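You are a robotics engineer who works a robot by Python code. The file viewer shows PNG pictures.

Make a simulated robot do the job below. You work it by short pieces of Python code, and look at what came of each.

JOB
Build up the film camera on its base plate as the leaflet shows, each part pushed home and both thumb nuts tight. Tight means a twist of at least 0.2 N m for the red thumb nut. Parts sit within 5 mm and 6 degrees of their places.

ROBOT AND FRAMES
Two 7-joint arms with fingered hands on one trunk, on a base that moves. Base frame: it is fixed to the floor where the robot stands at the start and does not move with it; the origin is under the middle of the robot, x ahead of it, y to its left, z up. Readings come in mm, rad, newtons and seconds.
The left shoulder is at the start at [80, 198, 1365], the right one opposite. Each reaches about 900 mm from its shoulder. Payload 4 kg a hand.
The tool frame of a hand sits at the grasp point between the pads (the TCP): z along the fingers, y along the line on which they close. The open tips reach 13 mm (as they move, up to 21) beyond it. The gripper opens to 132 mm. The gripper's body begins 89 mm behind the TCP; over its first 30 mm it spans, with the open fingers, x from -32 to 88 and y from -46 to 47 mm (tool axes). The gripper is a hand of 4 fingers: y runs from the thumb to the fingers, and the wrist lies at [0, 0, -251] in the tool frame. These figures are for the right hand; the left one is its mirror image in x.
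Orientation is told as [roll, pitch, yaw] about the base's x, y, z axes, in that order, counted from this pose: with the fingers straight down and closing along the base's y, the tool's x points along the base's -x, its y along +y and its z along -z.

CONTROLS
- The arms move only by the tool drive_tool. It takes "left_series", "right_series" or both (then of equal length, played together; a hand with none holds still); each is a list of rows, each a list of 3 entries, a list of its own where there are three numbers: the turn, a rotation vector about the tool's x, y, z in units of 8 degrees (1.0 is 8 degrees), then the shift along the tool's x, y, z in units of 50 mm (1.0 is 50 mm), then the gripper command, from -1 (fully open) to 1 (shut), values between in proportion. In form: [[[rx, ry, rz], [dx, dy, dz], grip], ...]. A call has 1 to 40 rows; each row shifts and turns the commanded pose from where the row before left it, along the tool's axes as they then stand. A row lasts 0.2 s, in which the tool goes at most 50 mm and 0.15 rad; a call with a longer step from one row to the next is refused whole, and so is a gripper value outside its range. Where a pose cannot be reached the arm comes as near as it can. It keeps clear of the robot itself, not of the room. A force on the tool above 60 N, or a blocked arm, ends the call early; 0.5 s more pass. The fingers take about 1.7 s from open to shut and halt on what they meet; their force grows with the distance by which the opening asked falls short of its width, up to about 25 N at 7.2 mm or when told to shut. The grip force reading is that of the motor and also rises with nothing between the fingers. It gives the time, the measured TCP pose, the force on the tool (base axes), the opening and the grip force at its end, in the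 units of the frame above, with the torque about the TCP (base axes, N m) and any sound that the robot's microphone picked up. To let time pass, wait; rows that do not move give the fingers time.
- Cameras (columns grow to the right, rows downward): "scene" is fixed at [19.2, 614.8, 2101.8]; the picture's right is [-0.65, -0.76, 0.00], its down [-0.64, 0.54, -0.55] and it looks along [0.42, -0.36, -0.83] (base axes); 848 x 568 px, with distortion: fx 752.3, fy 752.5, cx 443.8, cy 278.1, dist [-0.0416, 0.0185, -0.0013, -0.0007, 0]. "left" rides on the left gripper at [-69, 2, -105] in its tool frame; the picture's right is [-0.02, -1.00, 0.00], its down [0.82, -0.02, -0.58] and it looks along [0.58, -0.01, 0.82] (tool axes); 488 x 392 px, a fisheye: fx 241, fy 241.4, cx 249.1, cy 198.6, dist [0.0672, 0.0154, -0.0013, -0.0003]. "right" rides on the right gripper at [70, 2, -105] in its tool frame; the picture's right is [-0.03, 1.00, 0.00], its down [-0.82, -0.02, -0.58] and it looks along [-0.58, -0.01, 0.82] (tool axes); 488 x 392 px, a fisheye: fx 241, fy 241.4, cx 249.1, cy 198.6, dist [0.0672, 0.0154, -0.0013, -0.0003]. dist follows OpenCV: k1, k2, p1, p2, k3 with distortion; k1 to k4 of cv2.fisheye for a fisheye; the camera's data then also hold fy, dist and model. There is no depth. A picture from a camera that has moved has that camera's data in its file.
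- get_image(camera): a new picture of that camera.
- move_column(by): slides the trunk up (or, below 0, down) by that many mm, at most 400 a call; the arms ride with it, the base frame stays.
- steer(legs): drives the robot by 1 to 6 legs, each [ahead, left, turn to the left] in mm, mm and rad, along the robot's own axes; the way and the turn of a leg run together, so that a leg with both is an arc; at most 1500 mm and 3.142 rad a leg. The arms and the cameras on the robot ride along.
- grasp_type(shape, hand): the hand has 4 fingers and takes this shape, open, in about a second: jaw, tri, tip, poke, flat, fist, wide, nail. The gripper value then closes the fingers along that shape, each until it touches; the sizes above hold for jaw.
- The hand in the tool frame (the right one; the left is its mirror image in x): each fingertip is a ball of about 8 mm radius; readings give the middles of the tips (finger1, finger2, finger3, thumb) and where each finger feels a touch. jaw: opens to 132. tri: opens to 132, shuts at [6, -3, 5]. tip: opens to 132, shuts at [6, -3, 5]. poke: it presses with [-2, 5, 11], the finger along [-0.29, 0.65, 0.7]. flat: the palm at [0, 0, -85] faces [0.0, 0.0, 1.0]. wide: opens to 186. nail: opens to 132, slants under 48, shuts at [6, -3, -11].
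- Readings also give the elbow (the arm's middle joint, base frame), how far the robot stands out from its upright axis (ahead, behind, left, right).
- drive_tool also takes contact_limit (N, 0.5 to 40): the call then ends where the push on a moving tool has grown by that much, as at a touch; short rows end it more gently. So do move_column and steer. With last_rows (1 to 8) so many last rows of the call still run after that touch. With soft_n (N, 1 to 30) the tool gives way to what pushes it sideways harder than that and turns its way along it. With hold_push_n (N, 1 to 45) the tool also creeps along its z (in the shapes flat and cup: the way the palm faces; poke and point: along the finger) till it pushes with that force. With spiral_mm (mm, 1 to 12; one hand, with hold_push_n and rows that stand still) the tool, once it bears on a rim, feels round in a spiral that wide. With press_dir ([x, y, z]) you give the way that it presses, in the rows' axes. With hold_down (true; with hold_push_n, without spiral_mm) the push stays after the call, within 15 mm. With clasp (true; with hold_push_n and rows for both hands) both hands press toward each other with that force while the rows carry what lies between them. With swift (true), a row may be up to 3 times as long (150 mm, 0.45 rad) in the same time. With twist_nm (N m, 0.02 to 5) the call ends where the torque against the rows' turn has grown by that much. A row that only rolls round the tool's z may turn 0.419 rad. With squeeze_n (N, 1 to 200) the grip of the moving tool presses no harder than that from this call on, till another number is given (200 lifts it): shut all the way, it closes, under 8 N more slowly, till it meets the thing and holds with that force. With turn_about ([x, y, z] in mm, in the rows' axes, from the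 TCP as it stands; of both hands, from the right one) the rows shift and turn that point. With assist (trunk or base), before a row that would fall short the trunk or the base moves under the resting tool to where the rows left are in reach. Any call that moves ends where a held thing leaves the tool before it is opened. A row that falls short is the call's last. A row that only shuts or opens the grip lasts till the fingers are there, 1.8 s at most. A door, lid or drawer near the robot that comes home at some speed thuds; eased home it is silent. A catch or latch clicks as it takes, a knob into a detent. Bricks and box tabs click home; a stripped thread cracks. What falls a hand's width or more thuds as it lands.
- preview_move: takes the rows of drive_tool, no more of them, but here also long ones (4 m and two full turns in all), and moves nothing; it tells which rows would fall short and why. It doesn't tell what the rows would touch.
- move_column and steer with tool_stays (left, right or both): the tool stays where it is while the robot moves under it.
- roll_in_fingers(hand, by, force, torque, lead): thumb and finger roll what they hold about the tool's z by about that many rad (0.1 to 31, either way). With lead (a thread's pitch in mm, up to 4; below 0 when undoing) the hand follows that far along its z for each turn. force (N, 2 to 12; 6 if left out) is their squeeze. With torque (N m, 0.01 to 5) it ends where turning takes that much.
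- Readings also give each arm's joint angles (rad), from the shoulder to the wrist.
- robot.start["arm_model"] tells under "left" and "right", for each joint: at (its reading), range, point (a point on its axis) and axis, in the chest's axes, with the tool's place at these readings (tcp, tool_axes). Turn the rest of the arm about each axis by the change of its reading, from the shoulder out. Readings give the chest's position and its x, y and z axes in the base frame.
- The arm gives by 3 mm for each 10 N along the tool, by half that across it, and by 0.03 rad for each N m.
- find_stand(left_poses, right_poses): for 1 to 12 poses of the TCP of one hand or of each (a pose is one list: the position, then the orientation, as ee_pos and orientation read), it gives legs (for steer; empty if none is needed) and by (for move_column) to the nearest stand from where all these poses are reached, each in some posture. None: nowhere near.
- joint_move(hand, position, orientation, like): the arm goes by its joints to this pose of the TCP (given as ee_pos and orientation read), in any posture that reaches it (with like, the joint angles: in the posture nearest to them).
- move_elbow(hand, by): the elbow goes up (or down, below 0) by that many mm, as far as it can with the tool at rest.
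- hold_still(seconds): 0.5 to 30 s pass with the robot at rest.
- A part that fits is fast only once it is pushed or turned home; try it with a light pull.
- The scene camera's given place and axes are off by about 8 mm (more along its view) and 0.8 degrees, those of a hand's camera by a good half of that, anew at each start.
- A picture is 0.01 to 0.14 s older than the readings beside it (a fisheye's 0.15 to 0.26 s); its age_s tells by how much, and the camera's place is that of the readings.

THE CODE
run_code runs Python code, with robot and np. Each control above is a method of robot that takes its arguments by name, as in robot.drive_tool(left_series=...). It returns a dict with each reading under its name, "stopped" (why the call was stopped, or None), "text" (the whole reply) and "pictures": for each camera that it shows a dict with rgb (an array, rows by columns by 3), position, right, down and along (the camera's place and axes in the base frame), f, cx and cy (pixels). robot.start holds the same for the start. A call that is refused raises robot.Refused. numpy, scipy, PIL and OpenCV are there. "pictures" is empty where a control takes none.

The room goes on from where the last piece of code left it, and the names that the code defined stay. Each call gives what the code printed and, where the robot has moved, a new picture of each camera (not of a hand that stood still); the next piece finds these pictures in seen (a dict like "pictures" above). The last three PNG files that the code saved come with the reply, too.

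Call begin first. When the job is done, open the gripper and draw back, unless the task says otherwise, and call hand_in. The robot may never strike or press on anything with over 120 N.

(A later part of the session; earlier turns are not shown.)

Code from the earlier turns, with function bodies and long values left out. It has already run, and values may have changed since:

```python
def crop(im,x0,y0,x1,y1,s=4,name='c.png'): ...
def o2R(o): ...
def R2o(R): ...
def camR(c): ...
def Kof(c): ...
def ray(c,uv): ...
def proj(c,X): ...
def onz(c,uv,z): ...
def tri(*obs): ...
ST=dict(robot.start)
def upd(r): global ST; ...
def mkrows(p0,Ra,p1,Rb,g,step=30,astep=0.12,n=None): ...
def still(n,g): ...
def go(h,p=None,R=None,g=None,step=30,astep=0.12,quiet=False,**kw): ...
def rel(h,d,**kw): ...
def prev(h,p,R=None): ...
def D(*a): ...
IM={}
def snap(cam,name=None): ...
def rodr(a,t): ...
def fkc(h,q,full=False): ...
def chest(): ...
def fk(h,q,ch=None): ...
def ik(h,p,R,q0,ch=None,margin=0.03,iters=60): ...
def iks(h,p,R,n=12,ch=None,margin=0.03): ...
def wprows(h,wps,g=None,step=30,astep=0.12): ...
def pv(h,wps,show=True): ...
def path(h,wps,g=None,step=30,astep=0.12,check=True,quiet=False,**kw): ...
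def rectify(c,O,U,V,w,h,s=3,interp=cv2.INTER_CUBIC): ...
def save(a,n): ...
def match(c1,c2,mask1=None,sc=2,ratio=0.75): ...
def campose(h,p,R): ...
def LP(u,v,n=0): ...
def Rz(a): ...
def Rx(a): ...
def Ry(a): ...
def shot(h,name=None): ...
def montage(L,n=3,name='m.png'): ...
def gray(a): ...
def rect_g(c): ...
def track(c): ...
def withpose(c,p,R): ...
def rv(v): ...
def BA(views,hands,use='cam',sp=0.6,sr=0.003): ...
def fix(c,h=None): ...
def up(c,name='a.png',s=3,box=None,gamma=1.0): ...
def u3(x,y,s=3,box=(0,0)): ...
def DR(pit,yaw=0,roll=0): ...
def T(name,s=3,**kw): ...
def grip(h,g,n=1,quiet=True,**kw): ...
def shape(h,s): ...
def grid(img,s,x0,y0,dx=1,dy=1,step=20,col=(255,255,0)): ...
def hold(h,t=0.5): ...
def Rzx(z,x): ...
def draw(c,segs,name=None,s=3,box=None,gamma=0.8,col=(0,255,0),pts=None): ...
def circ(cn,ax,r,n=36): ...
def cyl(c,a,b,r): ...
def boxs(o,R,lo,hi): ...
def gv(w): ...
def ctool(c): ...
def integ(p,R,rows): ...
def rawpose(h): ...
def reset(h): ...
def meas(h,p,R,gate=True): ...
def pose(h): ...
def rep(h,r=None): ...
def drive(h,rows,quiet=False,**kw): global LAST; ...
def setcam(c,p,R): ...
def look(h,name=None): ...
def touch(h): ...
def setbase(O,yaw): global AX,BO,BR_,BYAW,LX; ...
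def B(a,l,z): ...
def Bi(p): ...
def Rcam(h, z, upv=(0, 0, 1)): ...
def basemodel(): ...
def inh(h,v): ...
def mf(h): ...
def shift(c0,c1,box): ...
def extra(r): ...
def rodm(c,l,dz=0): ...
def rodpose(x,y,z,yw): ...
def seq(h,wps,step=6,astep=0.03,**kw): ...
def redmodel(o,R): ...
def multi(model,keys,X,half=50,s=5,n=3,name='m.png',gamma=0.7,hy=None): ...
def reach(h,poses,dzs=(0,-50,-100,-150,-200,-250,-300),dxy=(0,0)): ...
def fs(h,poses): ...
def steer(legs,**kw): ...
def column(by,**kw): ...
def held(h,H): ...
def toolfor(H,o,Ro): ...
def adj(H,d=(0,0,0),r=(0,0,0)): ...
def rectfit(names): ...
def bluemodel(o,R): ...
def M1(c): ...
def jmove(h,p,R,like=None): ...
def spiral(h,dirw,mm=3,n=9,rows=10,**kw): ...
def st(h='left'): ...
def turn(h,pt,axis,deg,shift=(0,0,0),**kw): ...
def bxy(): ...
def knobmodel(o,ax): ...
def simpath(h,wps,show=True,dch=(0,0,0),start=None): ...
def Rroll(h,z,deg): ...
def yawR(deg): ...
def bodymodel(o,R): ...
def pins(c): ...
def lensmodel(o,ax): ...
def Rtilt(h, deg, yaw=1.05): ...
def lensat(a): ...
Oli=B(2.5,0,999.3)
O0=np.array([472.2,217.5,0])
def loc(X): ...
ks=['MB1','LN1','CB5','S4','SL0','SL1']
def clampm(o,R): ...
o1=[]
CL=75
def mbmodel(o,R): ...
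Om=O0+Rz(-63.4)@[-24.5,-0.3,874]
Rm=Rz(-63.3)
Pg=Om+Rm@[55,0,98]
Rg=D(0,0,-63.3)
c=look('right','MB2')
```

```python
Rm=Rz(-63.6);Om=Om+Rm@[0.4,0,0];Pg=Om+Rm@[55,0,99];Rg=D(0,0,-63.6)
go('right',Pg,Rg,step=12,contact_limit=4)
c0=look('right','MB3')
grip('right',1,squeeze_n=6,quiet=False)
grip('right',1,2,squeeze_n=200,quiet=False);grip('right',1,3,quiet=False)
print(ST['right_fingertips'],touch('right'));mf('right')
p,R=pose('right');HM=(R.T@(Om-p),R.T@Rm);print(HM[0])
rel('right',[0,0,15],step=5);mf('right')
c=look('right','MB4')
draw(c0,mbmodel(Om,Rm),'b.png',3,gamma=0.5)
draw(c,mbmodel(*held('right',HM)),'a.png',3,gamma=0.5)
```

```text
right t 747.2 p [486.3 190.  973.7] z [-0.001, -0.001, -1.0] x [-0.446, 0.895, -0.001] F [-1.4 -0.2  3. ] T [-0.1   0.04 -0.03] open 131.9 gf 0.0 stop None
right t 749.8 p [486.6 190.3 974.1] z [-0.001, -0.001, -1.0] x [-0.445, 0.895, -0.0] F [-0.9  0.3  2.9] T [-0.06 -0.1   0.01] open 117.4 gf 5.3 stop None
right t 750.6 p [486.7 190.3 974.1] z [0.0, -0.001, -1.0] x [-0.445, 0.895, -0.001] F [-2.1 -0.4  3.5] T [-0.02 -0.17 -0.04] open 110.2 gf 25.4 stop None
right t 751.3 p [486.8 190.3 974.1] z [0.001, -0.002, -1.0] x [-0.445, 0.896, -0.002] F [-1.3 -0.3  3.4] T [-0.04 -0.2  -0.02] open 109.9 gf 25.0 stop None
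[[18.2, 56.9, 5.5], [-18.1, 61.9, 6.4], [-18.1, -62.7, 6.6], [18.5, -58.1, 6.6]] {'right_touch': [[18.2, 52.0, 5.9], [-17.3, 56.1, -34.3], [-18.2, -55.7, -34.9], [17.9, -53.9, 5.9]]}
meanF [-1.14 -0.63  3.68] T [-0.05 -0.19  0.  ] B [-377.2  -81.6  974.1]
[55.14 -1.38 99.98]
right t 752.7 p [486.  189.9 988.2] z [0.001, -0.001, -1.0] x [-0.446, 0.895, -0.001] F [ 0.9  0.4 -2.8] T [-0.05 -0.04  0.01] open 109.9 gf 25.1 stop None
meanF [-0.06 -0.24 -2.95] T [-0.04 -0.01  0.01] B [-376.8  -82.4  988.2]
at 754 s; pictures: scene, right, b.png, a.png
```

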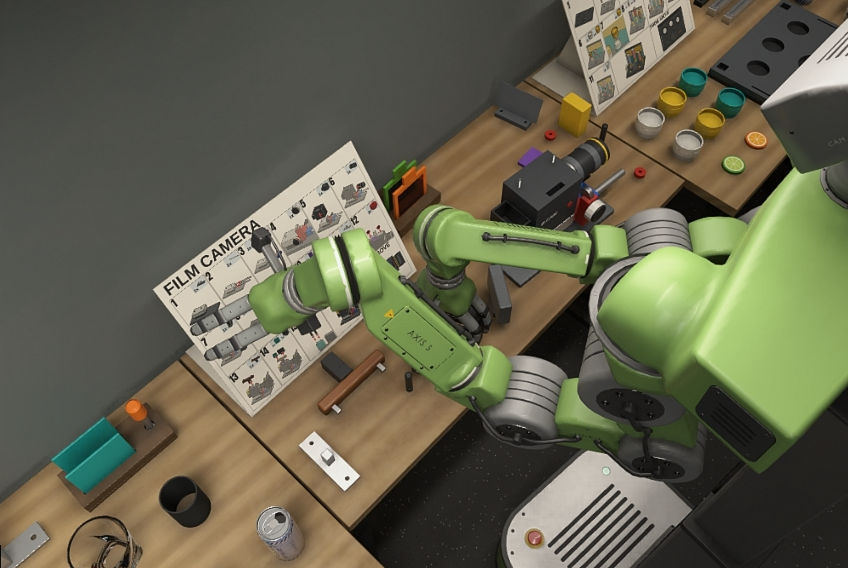

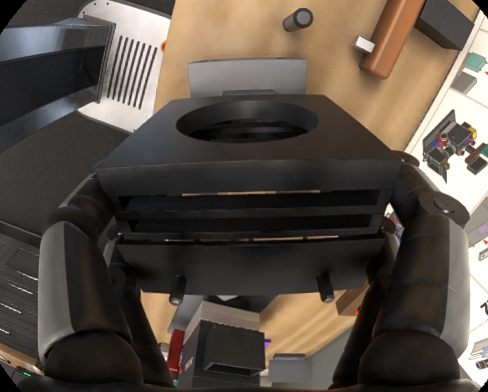

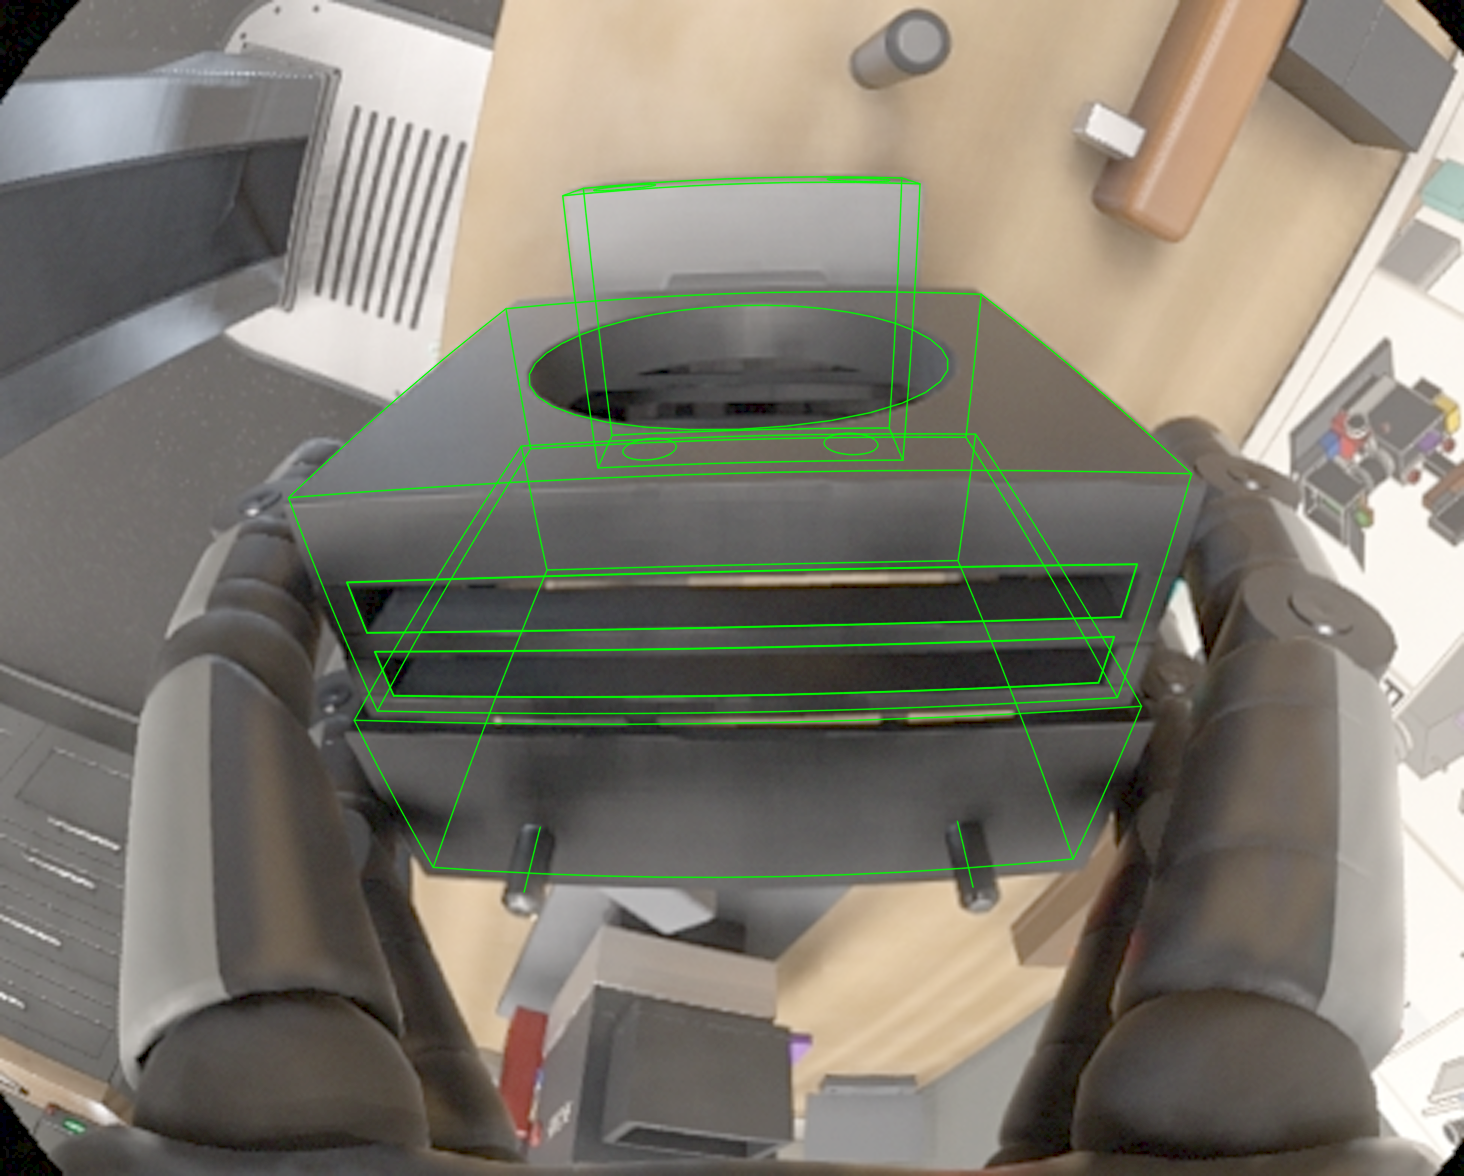

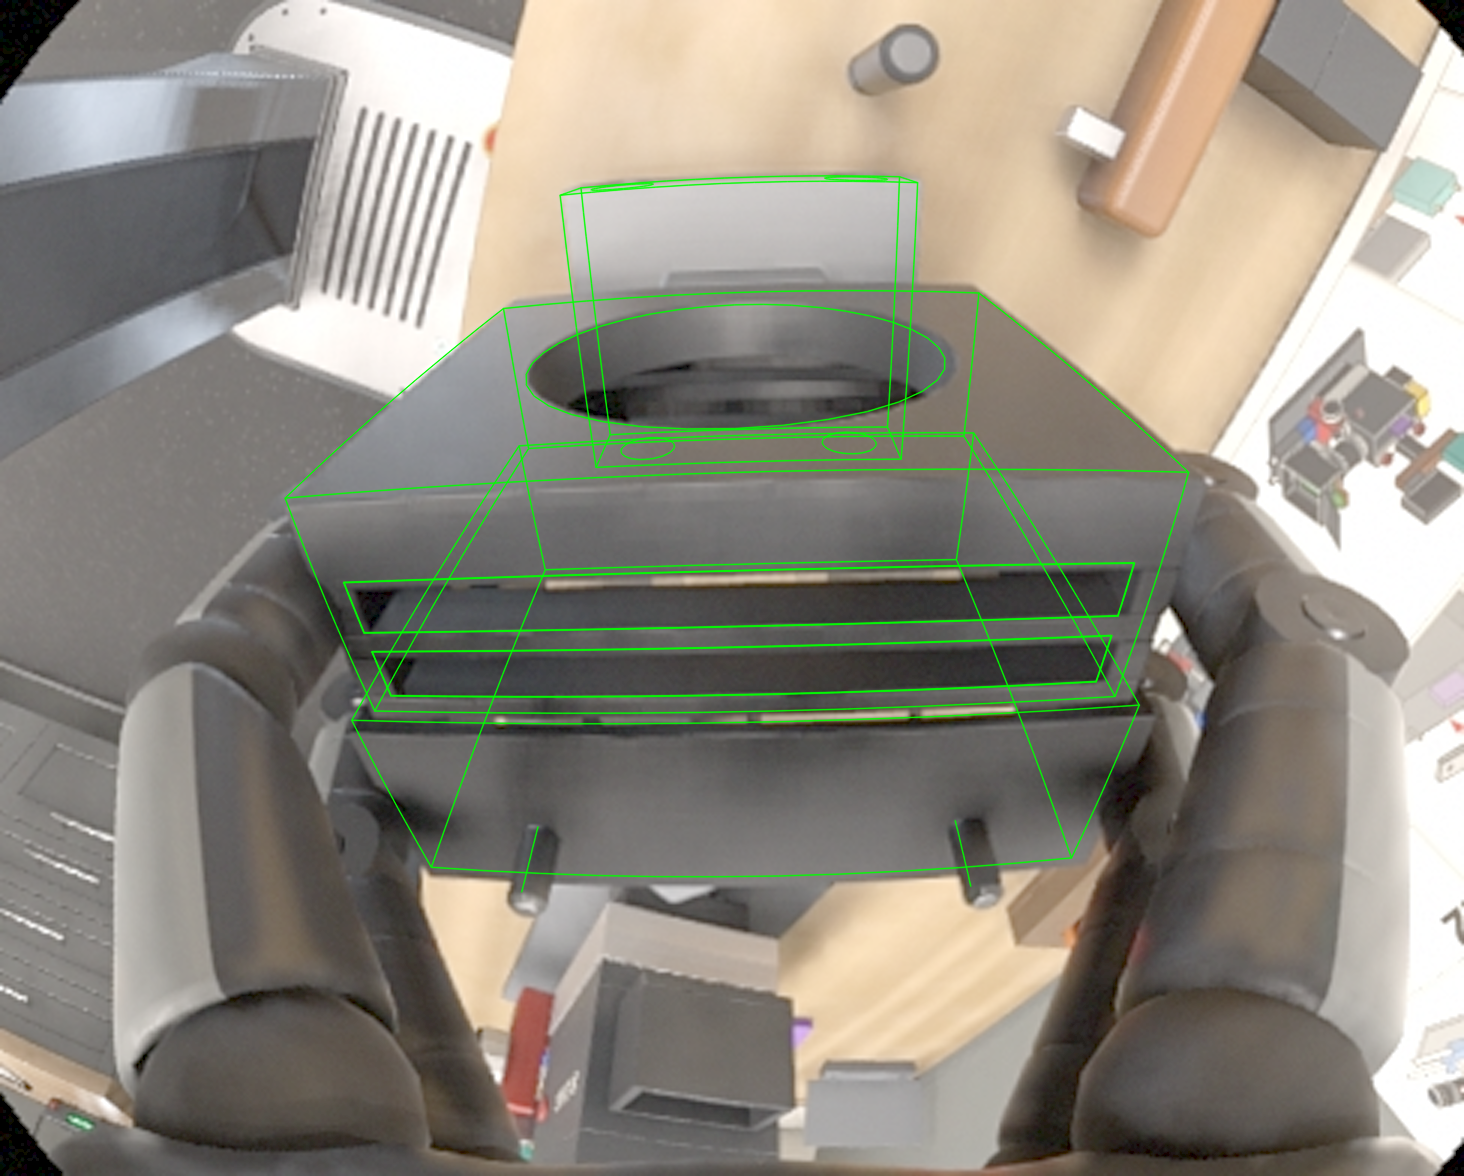

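```python
HM=(HM[0]+[0,1.35,0],HM[1])
Pt,RM=toolfor(HM,B(185,0,914.3),BR_);print(Pt,R2o(RM))
W=[((486,190,1092),D(0,0,-63.6)),((630,95,1092),D(0,0,-80)),((705,10,1092),RM)]
simpath('right',W);path('right',W,step=22)
steer([[0,-320,0]])
c=look('right','MB5');draw(c,mbmodel(*held('right',HM)),'a.png',3,gamma=0.5)
```

```text
[ 579.73 -425.22 1014.38] [ 0.   -0.   -1.55]
q [-0.83  0.21  1.4   0.32  0.98 -2.5   1.35] err 0.0 min6 2.32 j3rel [ 102. -172. -164.] j4 [ 283.  -29. 1270.] wrist [ 486.  190. 1343.]
q [-0.52  0.54  1.06  0.28  0.9  -2.39  1.24] err 0.0 min6 2.39 j3rel [ 152. -156. -144.] j4 [ 367.  -53. 1287.] wrist [ 630.   95. 1343.]
q [-0.33  0.76  0.79  0.27  0.84 -2.3   1.14] err 0.0 min6 2.30 j3rel [ 188. -161. -121.] j4 [ 416.  -86. 1303.] wrist [ 705.   10. 1343.]
right t 758.1 p [ 705.2   10.1 1092.5] z [-0.001, -0.003, -1.0] x [-0.017, 1.0, -0.003] F [ 0.5  0.5 -2.7] T [-0.03 -0.01  0.  ] open 109.9 gf 25.2 stop None
base [61.7, -302.3, -0.007] chest [66.9, -302.2, 1392.0] stop None
left t 760.8 p [ 562.5  146.1 1231.3] z [0.559, 0.309, -0.769] x [-0.824, 0.104, -0.557] F [0.2 0.3 0.1] T [-0.01  0.04  0.02] open 130.6 gf 0.1 stop None
right t 760.8 p [ 702.9 -315.  1094.1] z [-0.001, -0.001, -1.0] x [-0.008, 1.0, -0.001] F [-0.1 -0.8 -2.9] T [ 0.01  0.02 -0.01] open 109.7 gf 25.6 stop None
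at 761 s; pictures: scene, right, left, a.png
```

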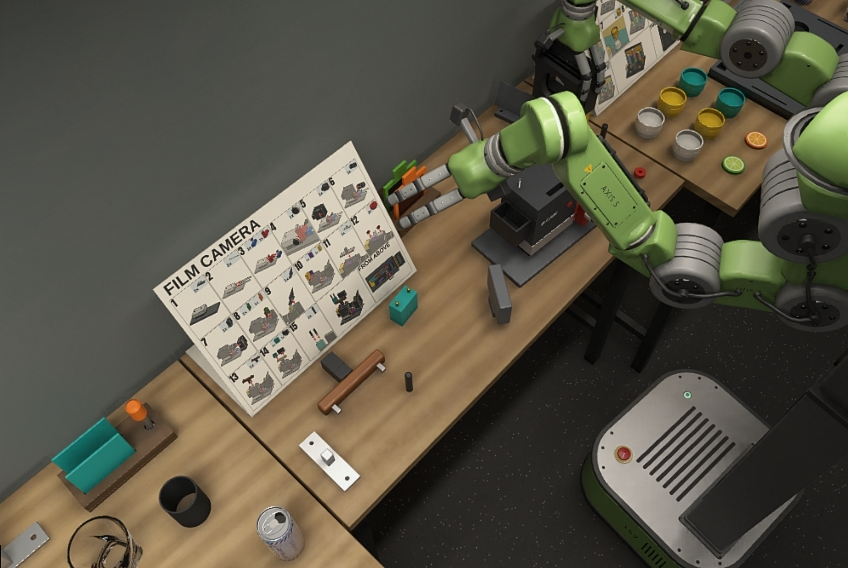

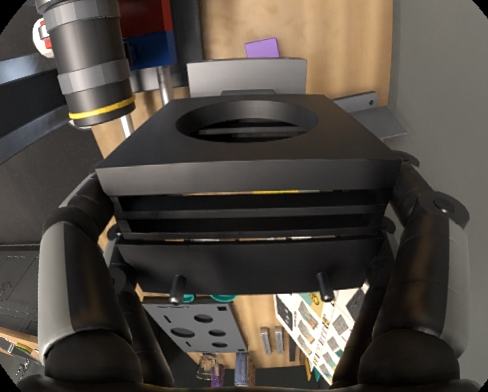

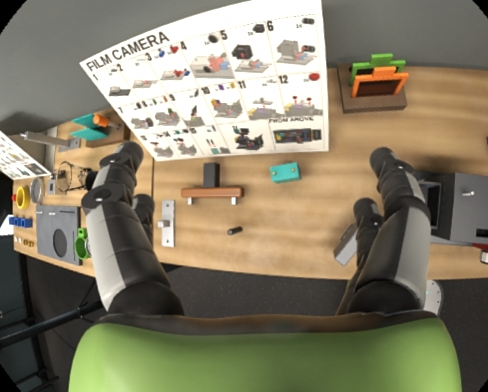

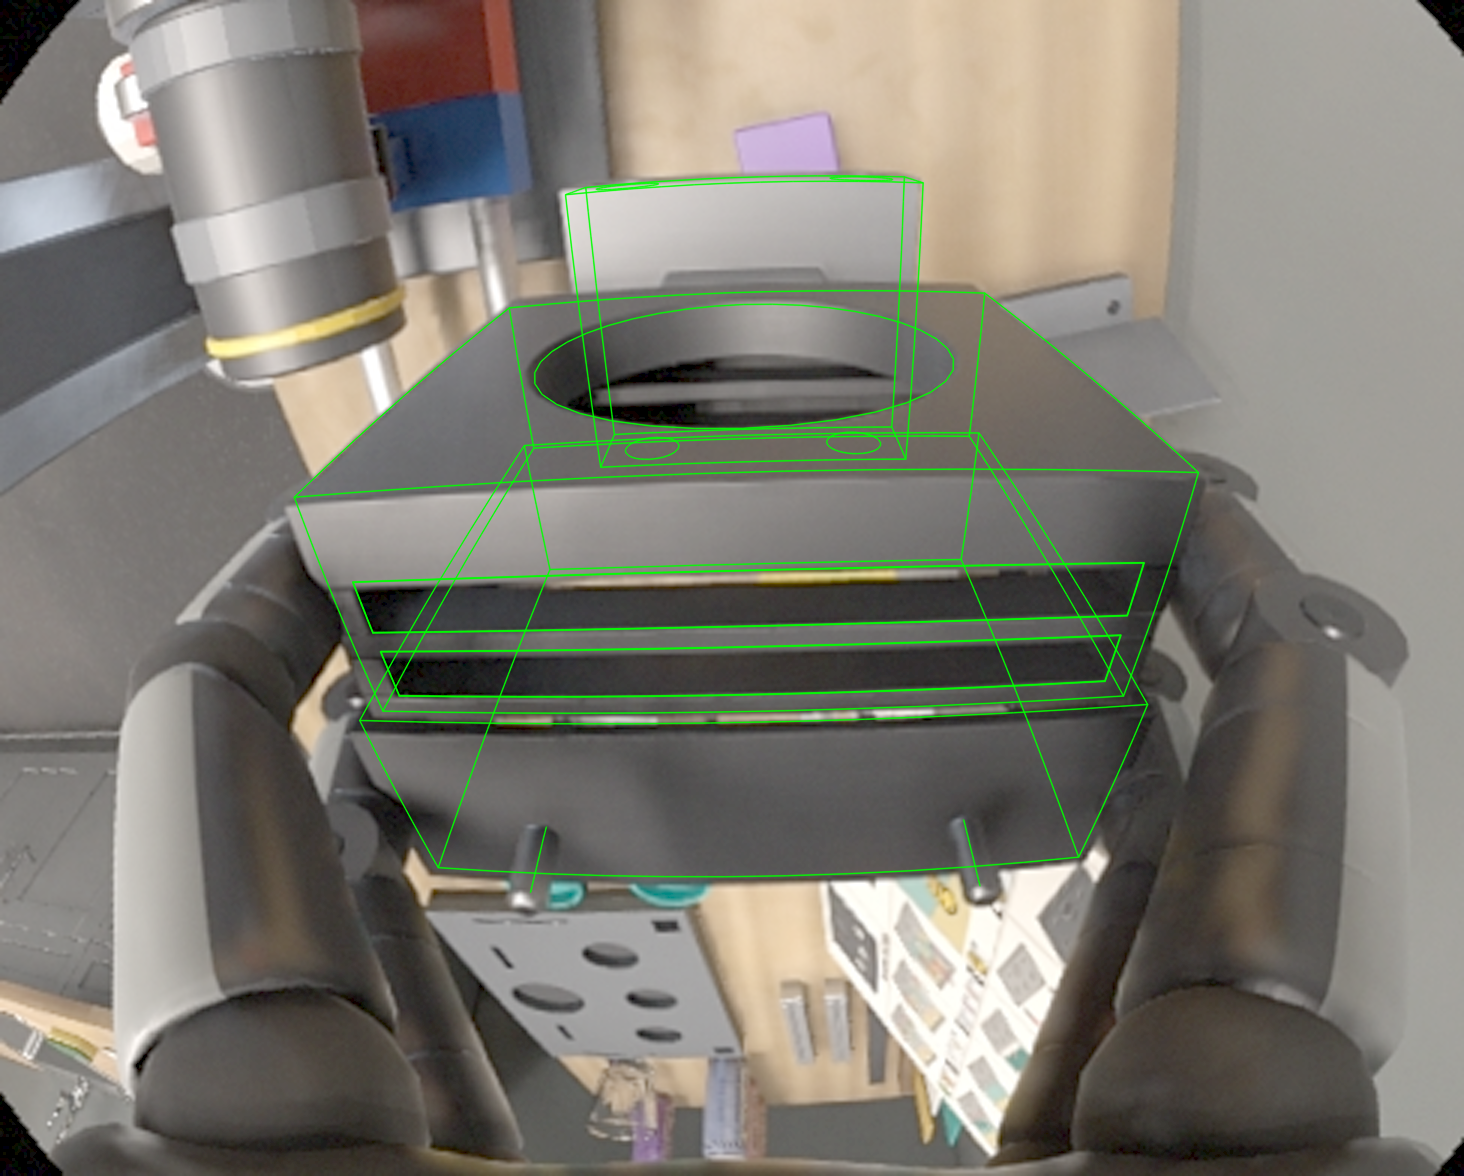

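```python
HM=(HM[0]+[0,-0.5,0],HM[1])
Pt,RM=toolfor(HM,B(184,0,914.3),BR_)
W=[((680,-390,1090),RM),(Pt+[0,-10,70],RM),(Pt+[0,-5,25],RM)]
simpath('right',W);path('right',W,step=22)
go('right',Pt,RM,step=8,contact_limit=4)
c=look('right','MB6')
o,Ro=held('right',HM);print(Bi(o))
def rodsm(c): return rodm(c,-30)+rodm(c,30)
draw(c,mbmodel(o,Ro)+rodsm(c),'a.png',6,(140,0,360,160),gamma=0.5)
up(c,'b.png',6,(140,0,360,160),gamma=0.5)
```

```text
q [-0.21  0.49  1.12  0.26  0.9  -2.38  1.08] err 0.0 min6 2.33 j3rel [ 154. -183. -148.] j4 [ 384. -449. 1286.] wrist [ 680. -390. 1341.]
q [-0.16 -0.14  1.62  0.49  1.07 -2.61  1.2 ] err 0.0 min6 2.45 j3rel [  54. -202. -166.] j4 [ 289. -477. 1247.] wrist [ 580. -434. 1336.]
q [-0.17 -0.16  1.48  0.62  0.98 -2.5   1.12] err 0.0 min6 2.50 j3rel [  49. -203. -165.] j4 [ 285. -476. 1218.] wrist [ 580. -429. 1291.]
right t 764.2 p [ 580.1 -429.5 1039.2] z [0.001, -0.002, -1.0] x [-0.018, 1.0, -0.002] F [ 0.4 -0.1 -3.1] T [-0.01 -0.01  0.02] open 109.6 gf 24.9 stop None
right t 765.7 p [ 579.7 -423.9 1014.7] z [0.0, -0.002, -1.0] x [-0.018, 1.0, -0.002] F [ 0.5 -0.7 -2.5] T [-0.03 -0.01  0.01] open 109.6 gf 25.1 stop None
[184.23  -0.74 914.52]
at 766 s; pictures: scene, right, a.png, b.png
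```

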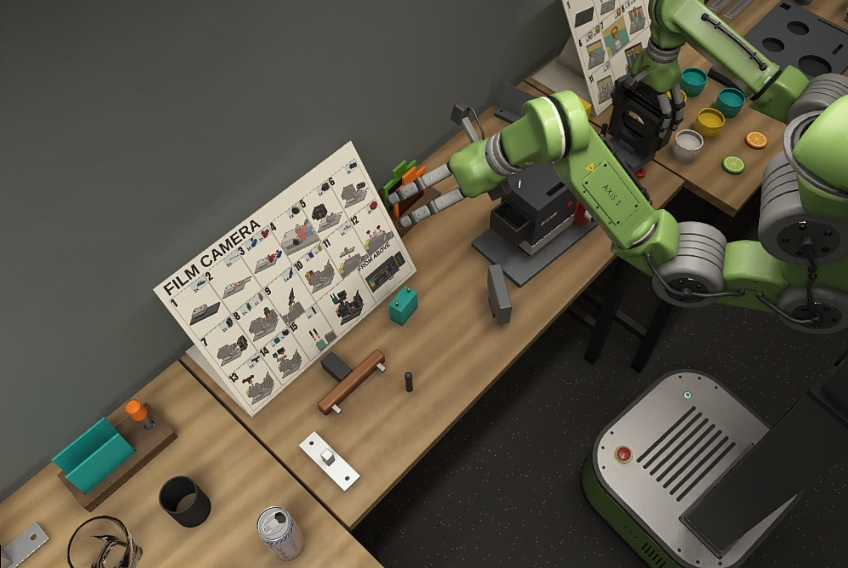

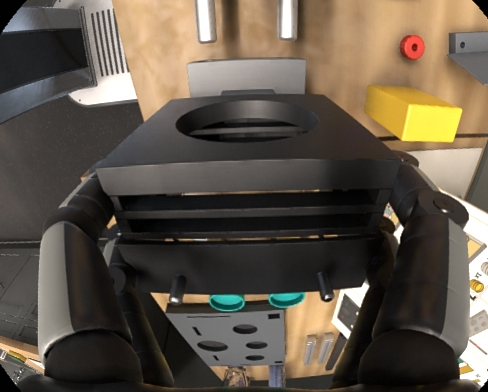

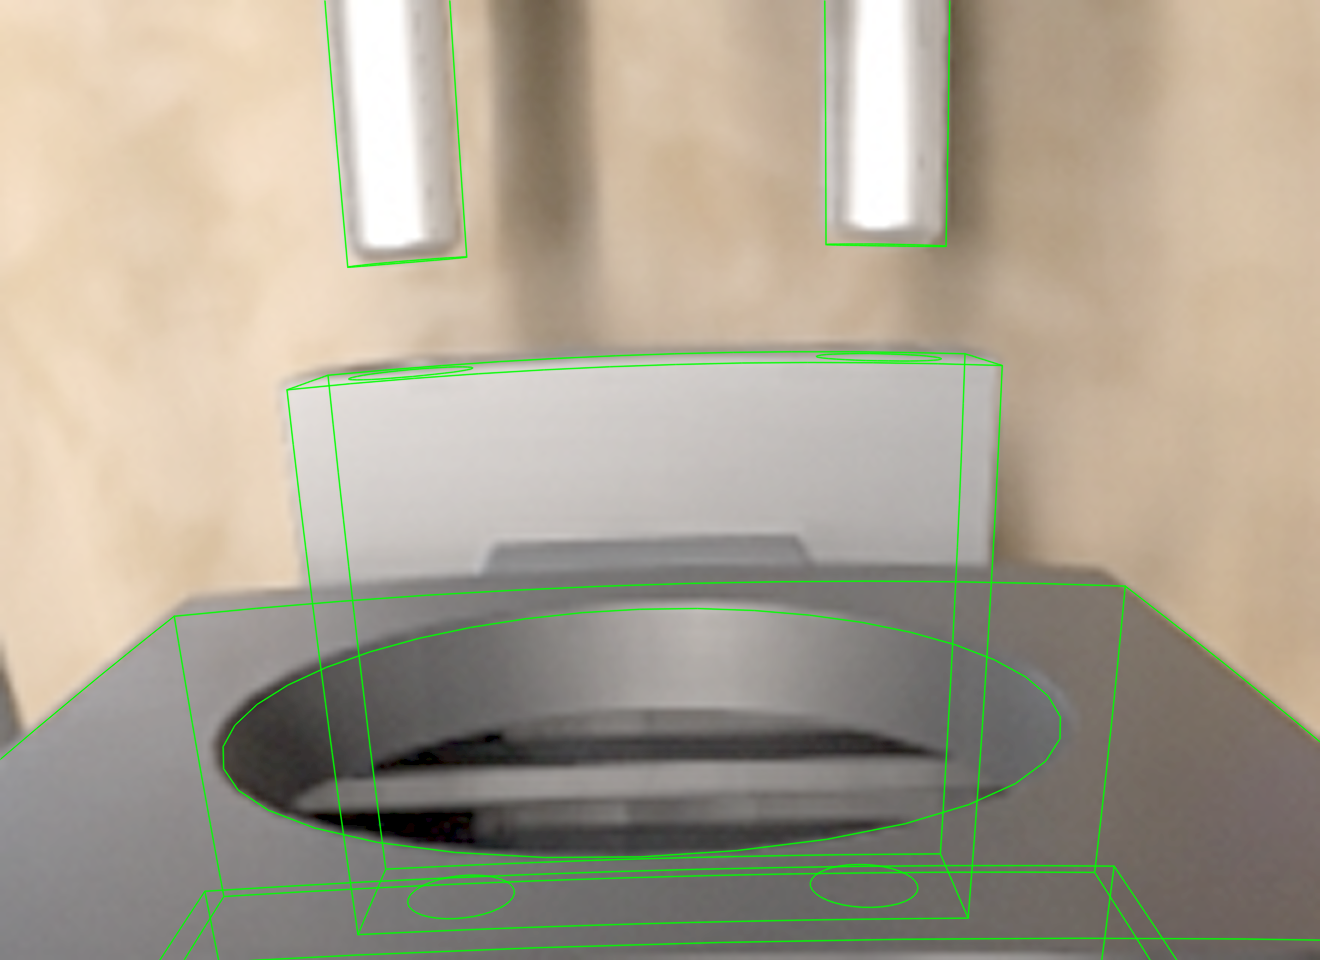

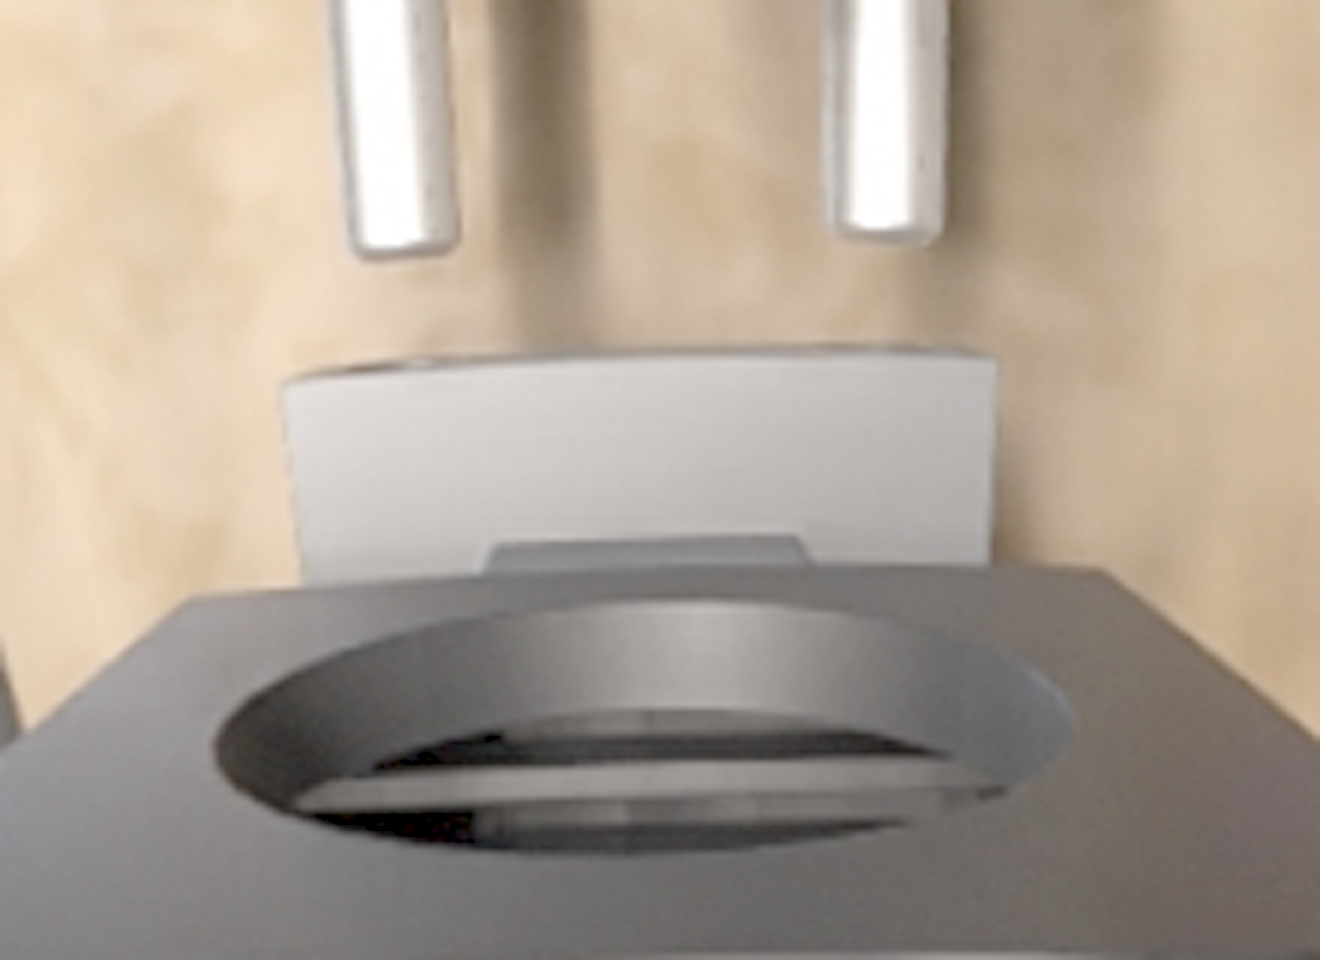

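```python
rel('right',LX*1.0-AX*6,step=3)
rel('right',-AX*22,step=2,contact_limit=4)
mf('right');c=look('right','MB7')
o,Ro=held('right',HM);print(Bi(o))
draw(c,mbmodel(o,Ro)+rodsm(c),'a.png',6,(140,0,360,160),gamma=0.5)
```

```text
right t 767.2 p [ 580.2 -418.1 1015. ] z [0.001, -0.003, -1.0] x [-0.018, 1.0, -0.003] F [-0.7 -0.7 -2. ] T [-0.02  0.04 -0.01] open 109.3 gf 24.5 stop None
right t 769.8 p [ 579.9 -396.  1015.1] z [0.001, -0.003, -1.0] x [-0.018, 1.0, -0.003] F [ 0.  -0.2 -3.7] T [-0.11  0.02  0.01] open 109.2 gf 25.0 stop None
meanF [-0.31  0.   -3.23] T [-0.07  0.01  0.02] B [ 210.7    0.7 1015.1]
[155.89   0.16 914.98]
at 771 s; pictures: scene, right, a.png
```

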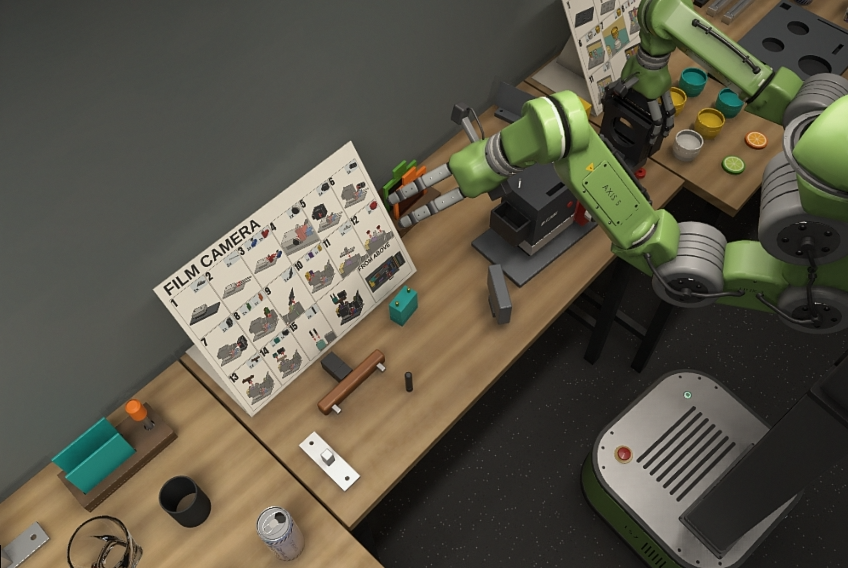

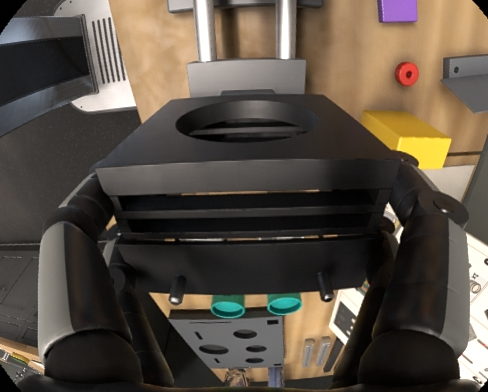

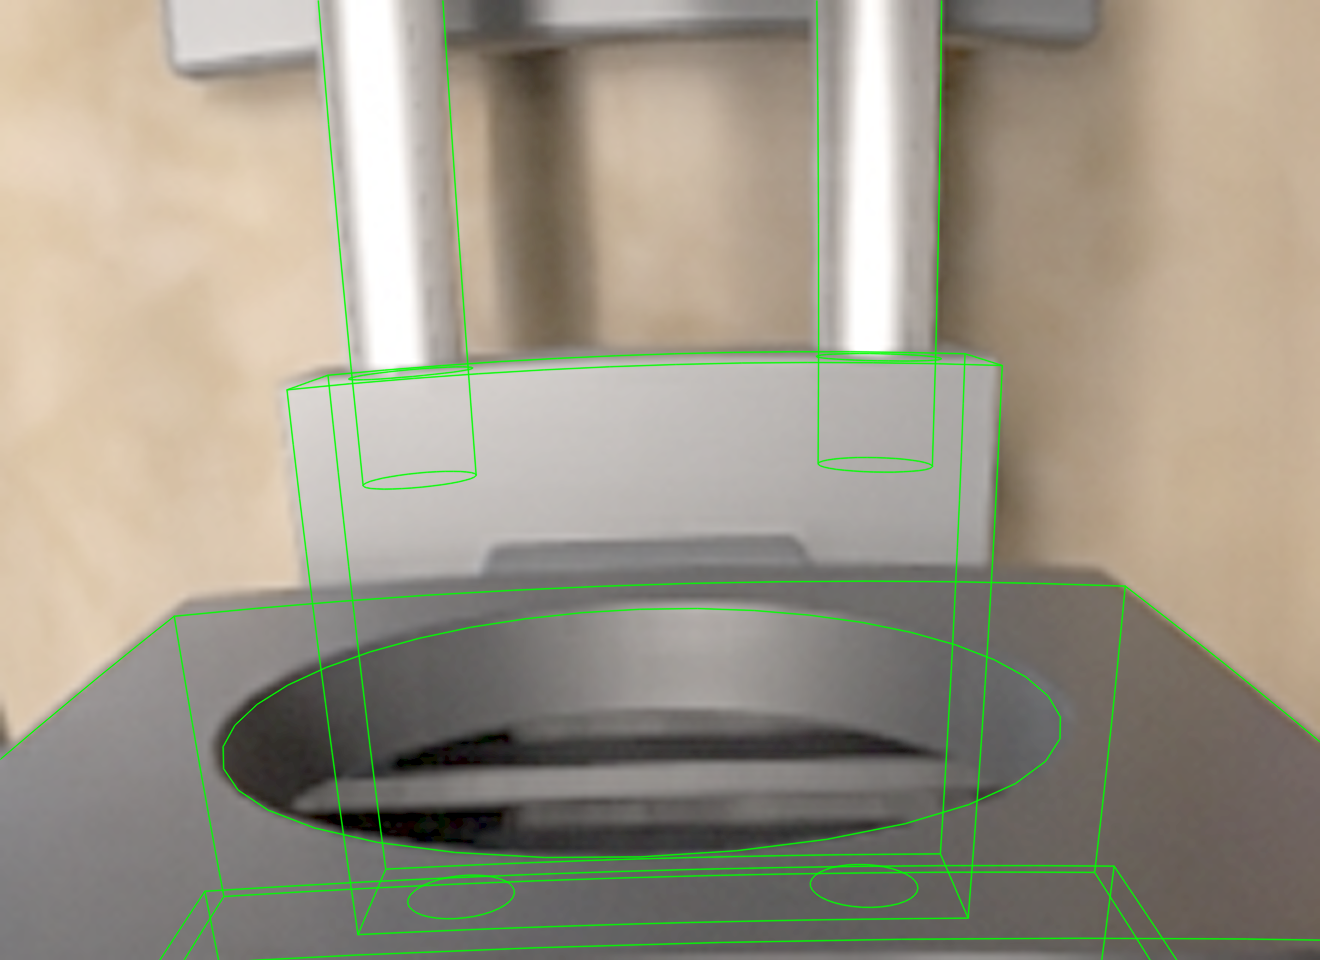

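```python
rel('right',-AX*35,step=3,contact_limit=6);mf('right');print(Bi(held('right',HM)[0]))
if ST['stopped'] is None or True:
    rel('right',-AX*30,step=3,contact_limit=6);mf('right');print(Bi(held('right',HM)[0]))
c=look('right','MB8')
o,Ro=held('right',HM)
draw(c,mbmodel(o,Ro)+lensmodel(Oli,AX)(c),'a.png',3,gamma=0.5)
```

```text
right t 773.7 p [ 579.3 -360.9 1014.9] z [0.001, -0.003, -1.0] x [-0.018, 1.0, -0.003] F [-0.7  0.1 -3. ] T [-0.05  0.02 -0.01] open 109.7 gf 25.4 stop None
meanF [-0.04  0.17 -1.95] T [ 0.02 -0.04  0.01] B [ 175.6    0.8 1014.9]
[120.79   0.37 914.8 ]
right t 776.6 p [ 578.4 -331.2 1014.5] z [0.003, -0.002, -1.0] x [-0.017, 1.0, -0.002] F [ 1.  -0.8  0.8] T [ 0.08 -0.17 -0.05] open 109.9 gf 24.8 stop None
meanF [ 0.01 -1.14  0.88] T [ 0.06 -0.15 -0.07] B [ 145.9    0.4 1014.5]
[ 90.96   0.3  914.45]
at 778 s; pictures: scene, right, a.png
```

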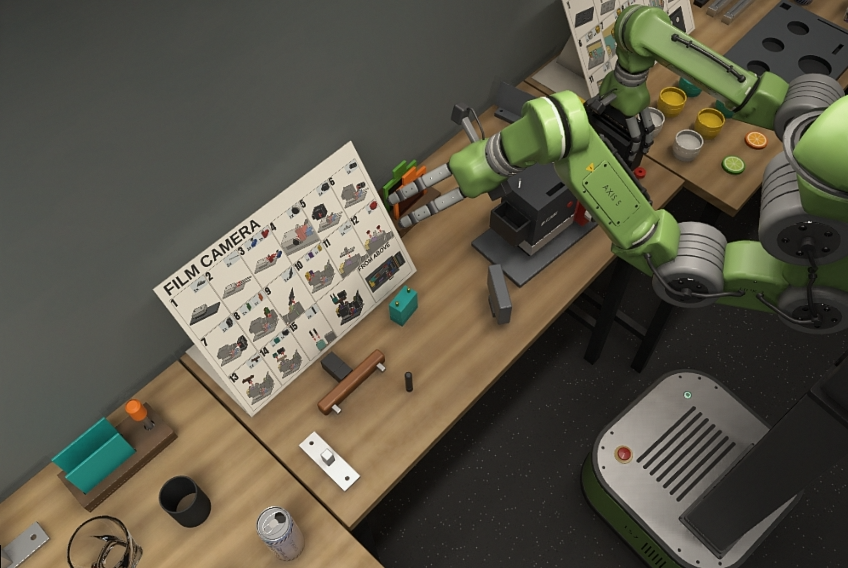

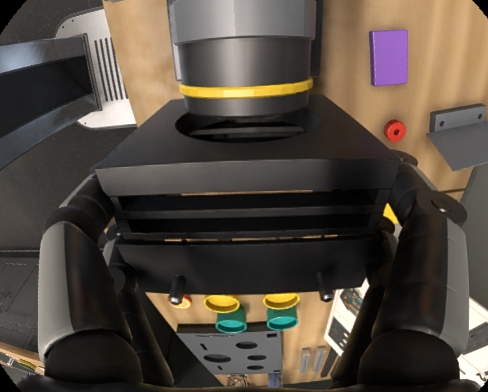

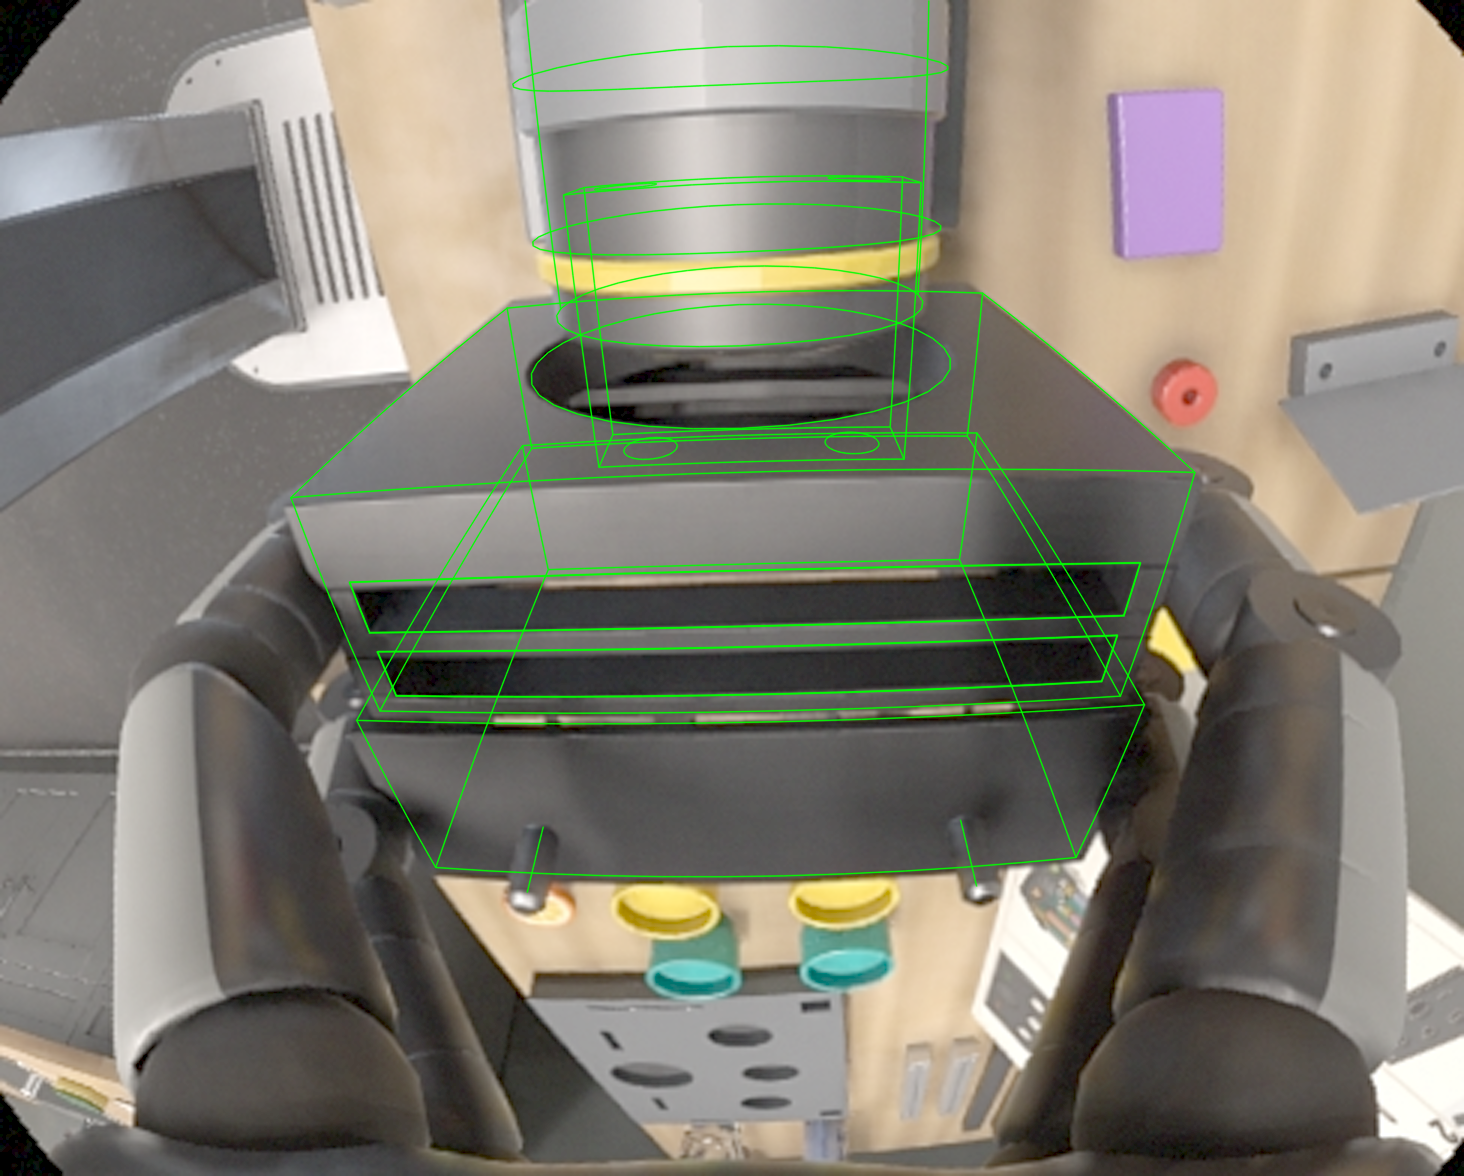

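```python
rel('right',-AX*3+[0,0,1.0],step=3)
rel('right',-AX*20,step=2,contact_limit=9);mf('right');print(Bi(held('right',HM)[0]))
c=look('right','MB9')
o,Ro=held('right',HM)
draw(c,mbmodel(o,Ro)+lensmodel(Oli,AX)(c),'a.png',3,gamma=0.5)
```

```text
right t 778.3 p [ 578.3 -328.  1015.4] z [0.004, -0.001, -1.0] x [-0.017, 1.0, -0.001] F [-0.6 -0.7 -2.2] T [-0.03 -0.1  -0.02] open 109.9 gf 24.8 stop None
right t 781.0 p [ 579.6 -314.6 1017. ] z [0.005, -0.004, -1.0] x [-0.018, 1.0, -0.004] F [ 0.3 -3.7  0.3] T [ 0.01 -0.18 -0.02] open 108.2 gf 24.6 stop stopped in row 10 (right hand): the force on the tool changed by as much as was asked; the commanded pose now lies on the row's line, as far along as the tool got
meanF [ 0.32 -3.85  0.02] T [-0.01 -0.23 -0.02] B [ 129.3    1.9 1017. ]
[ 74.58   1.92 916.79]
at 782 s; pictures: scene, right, a.png
```

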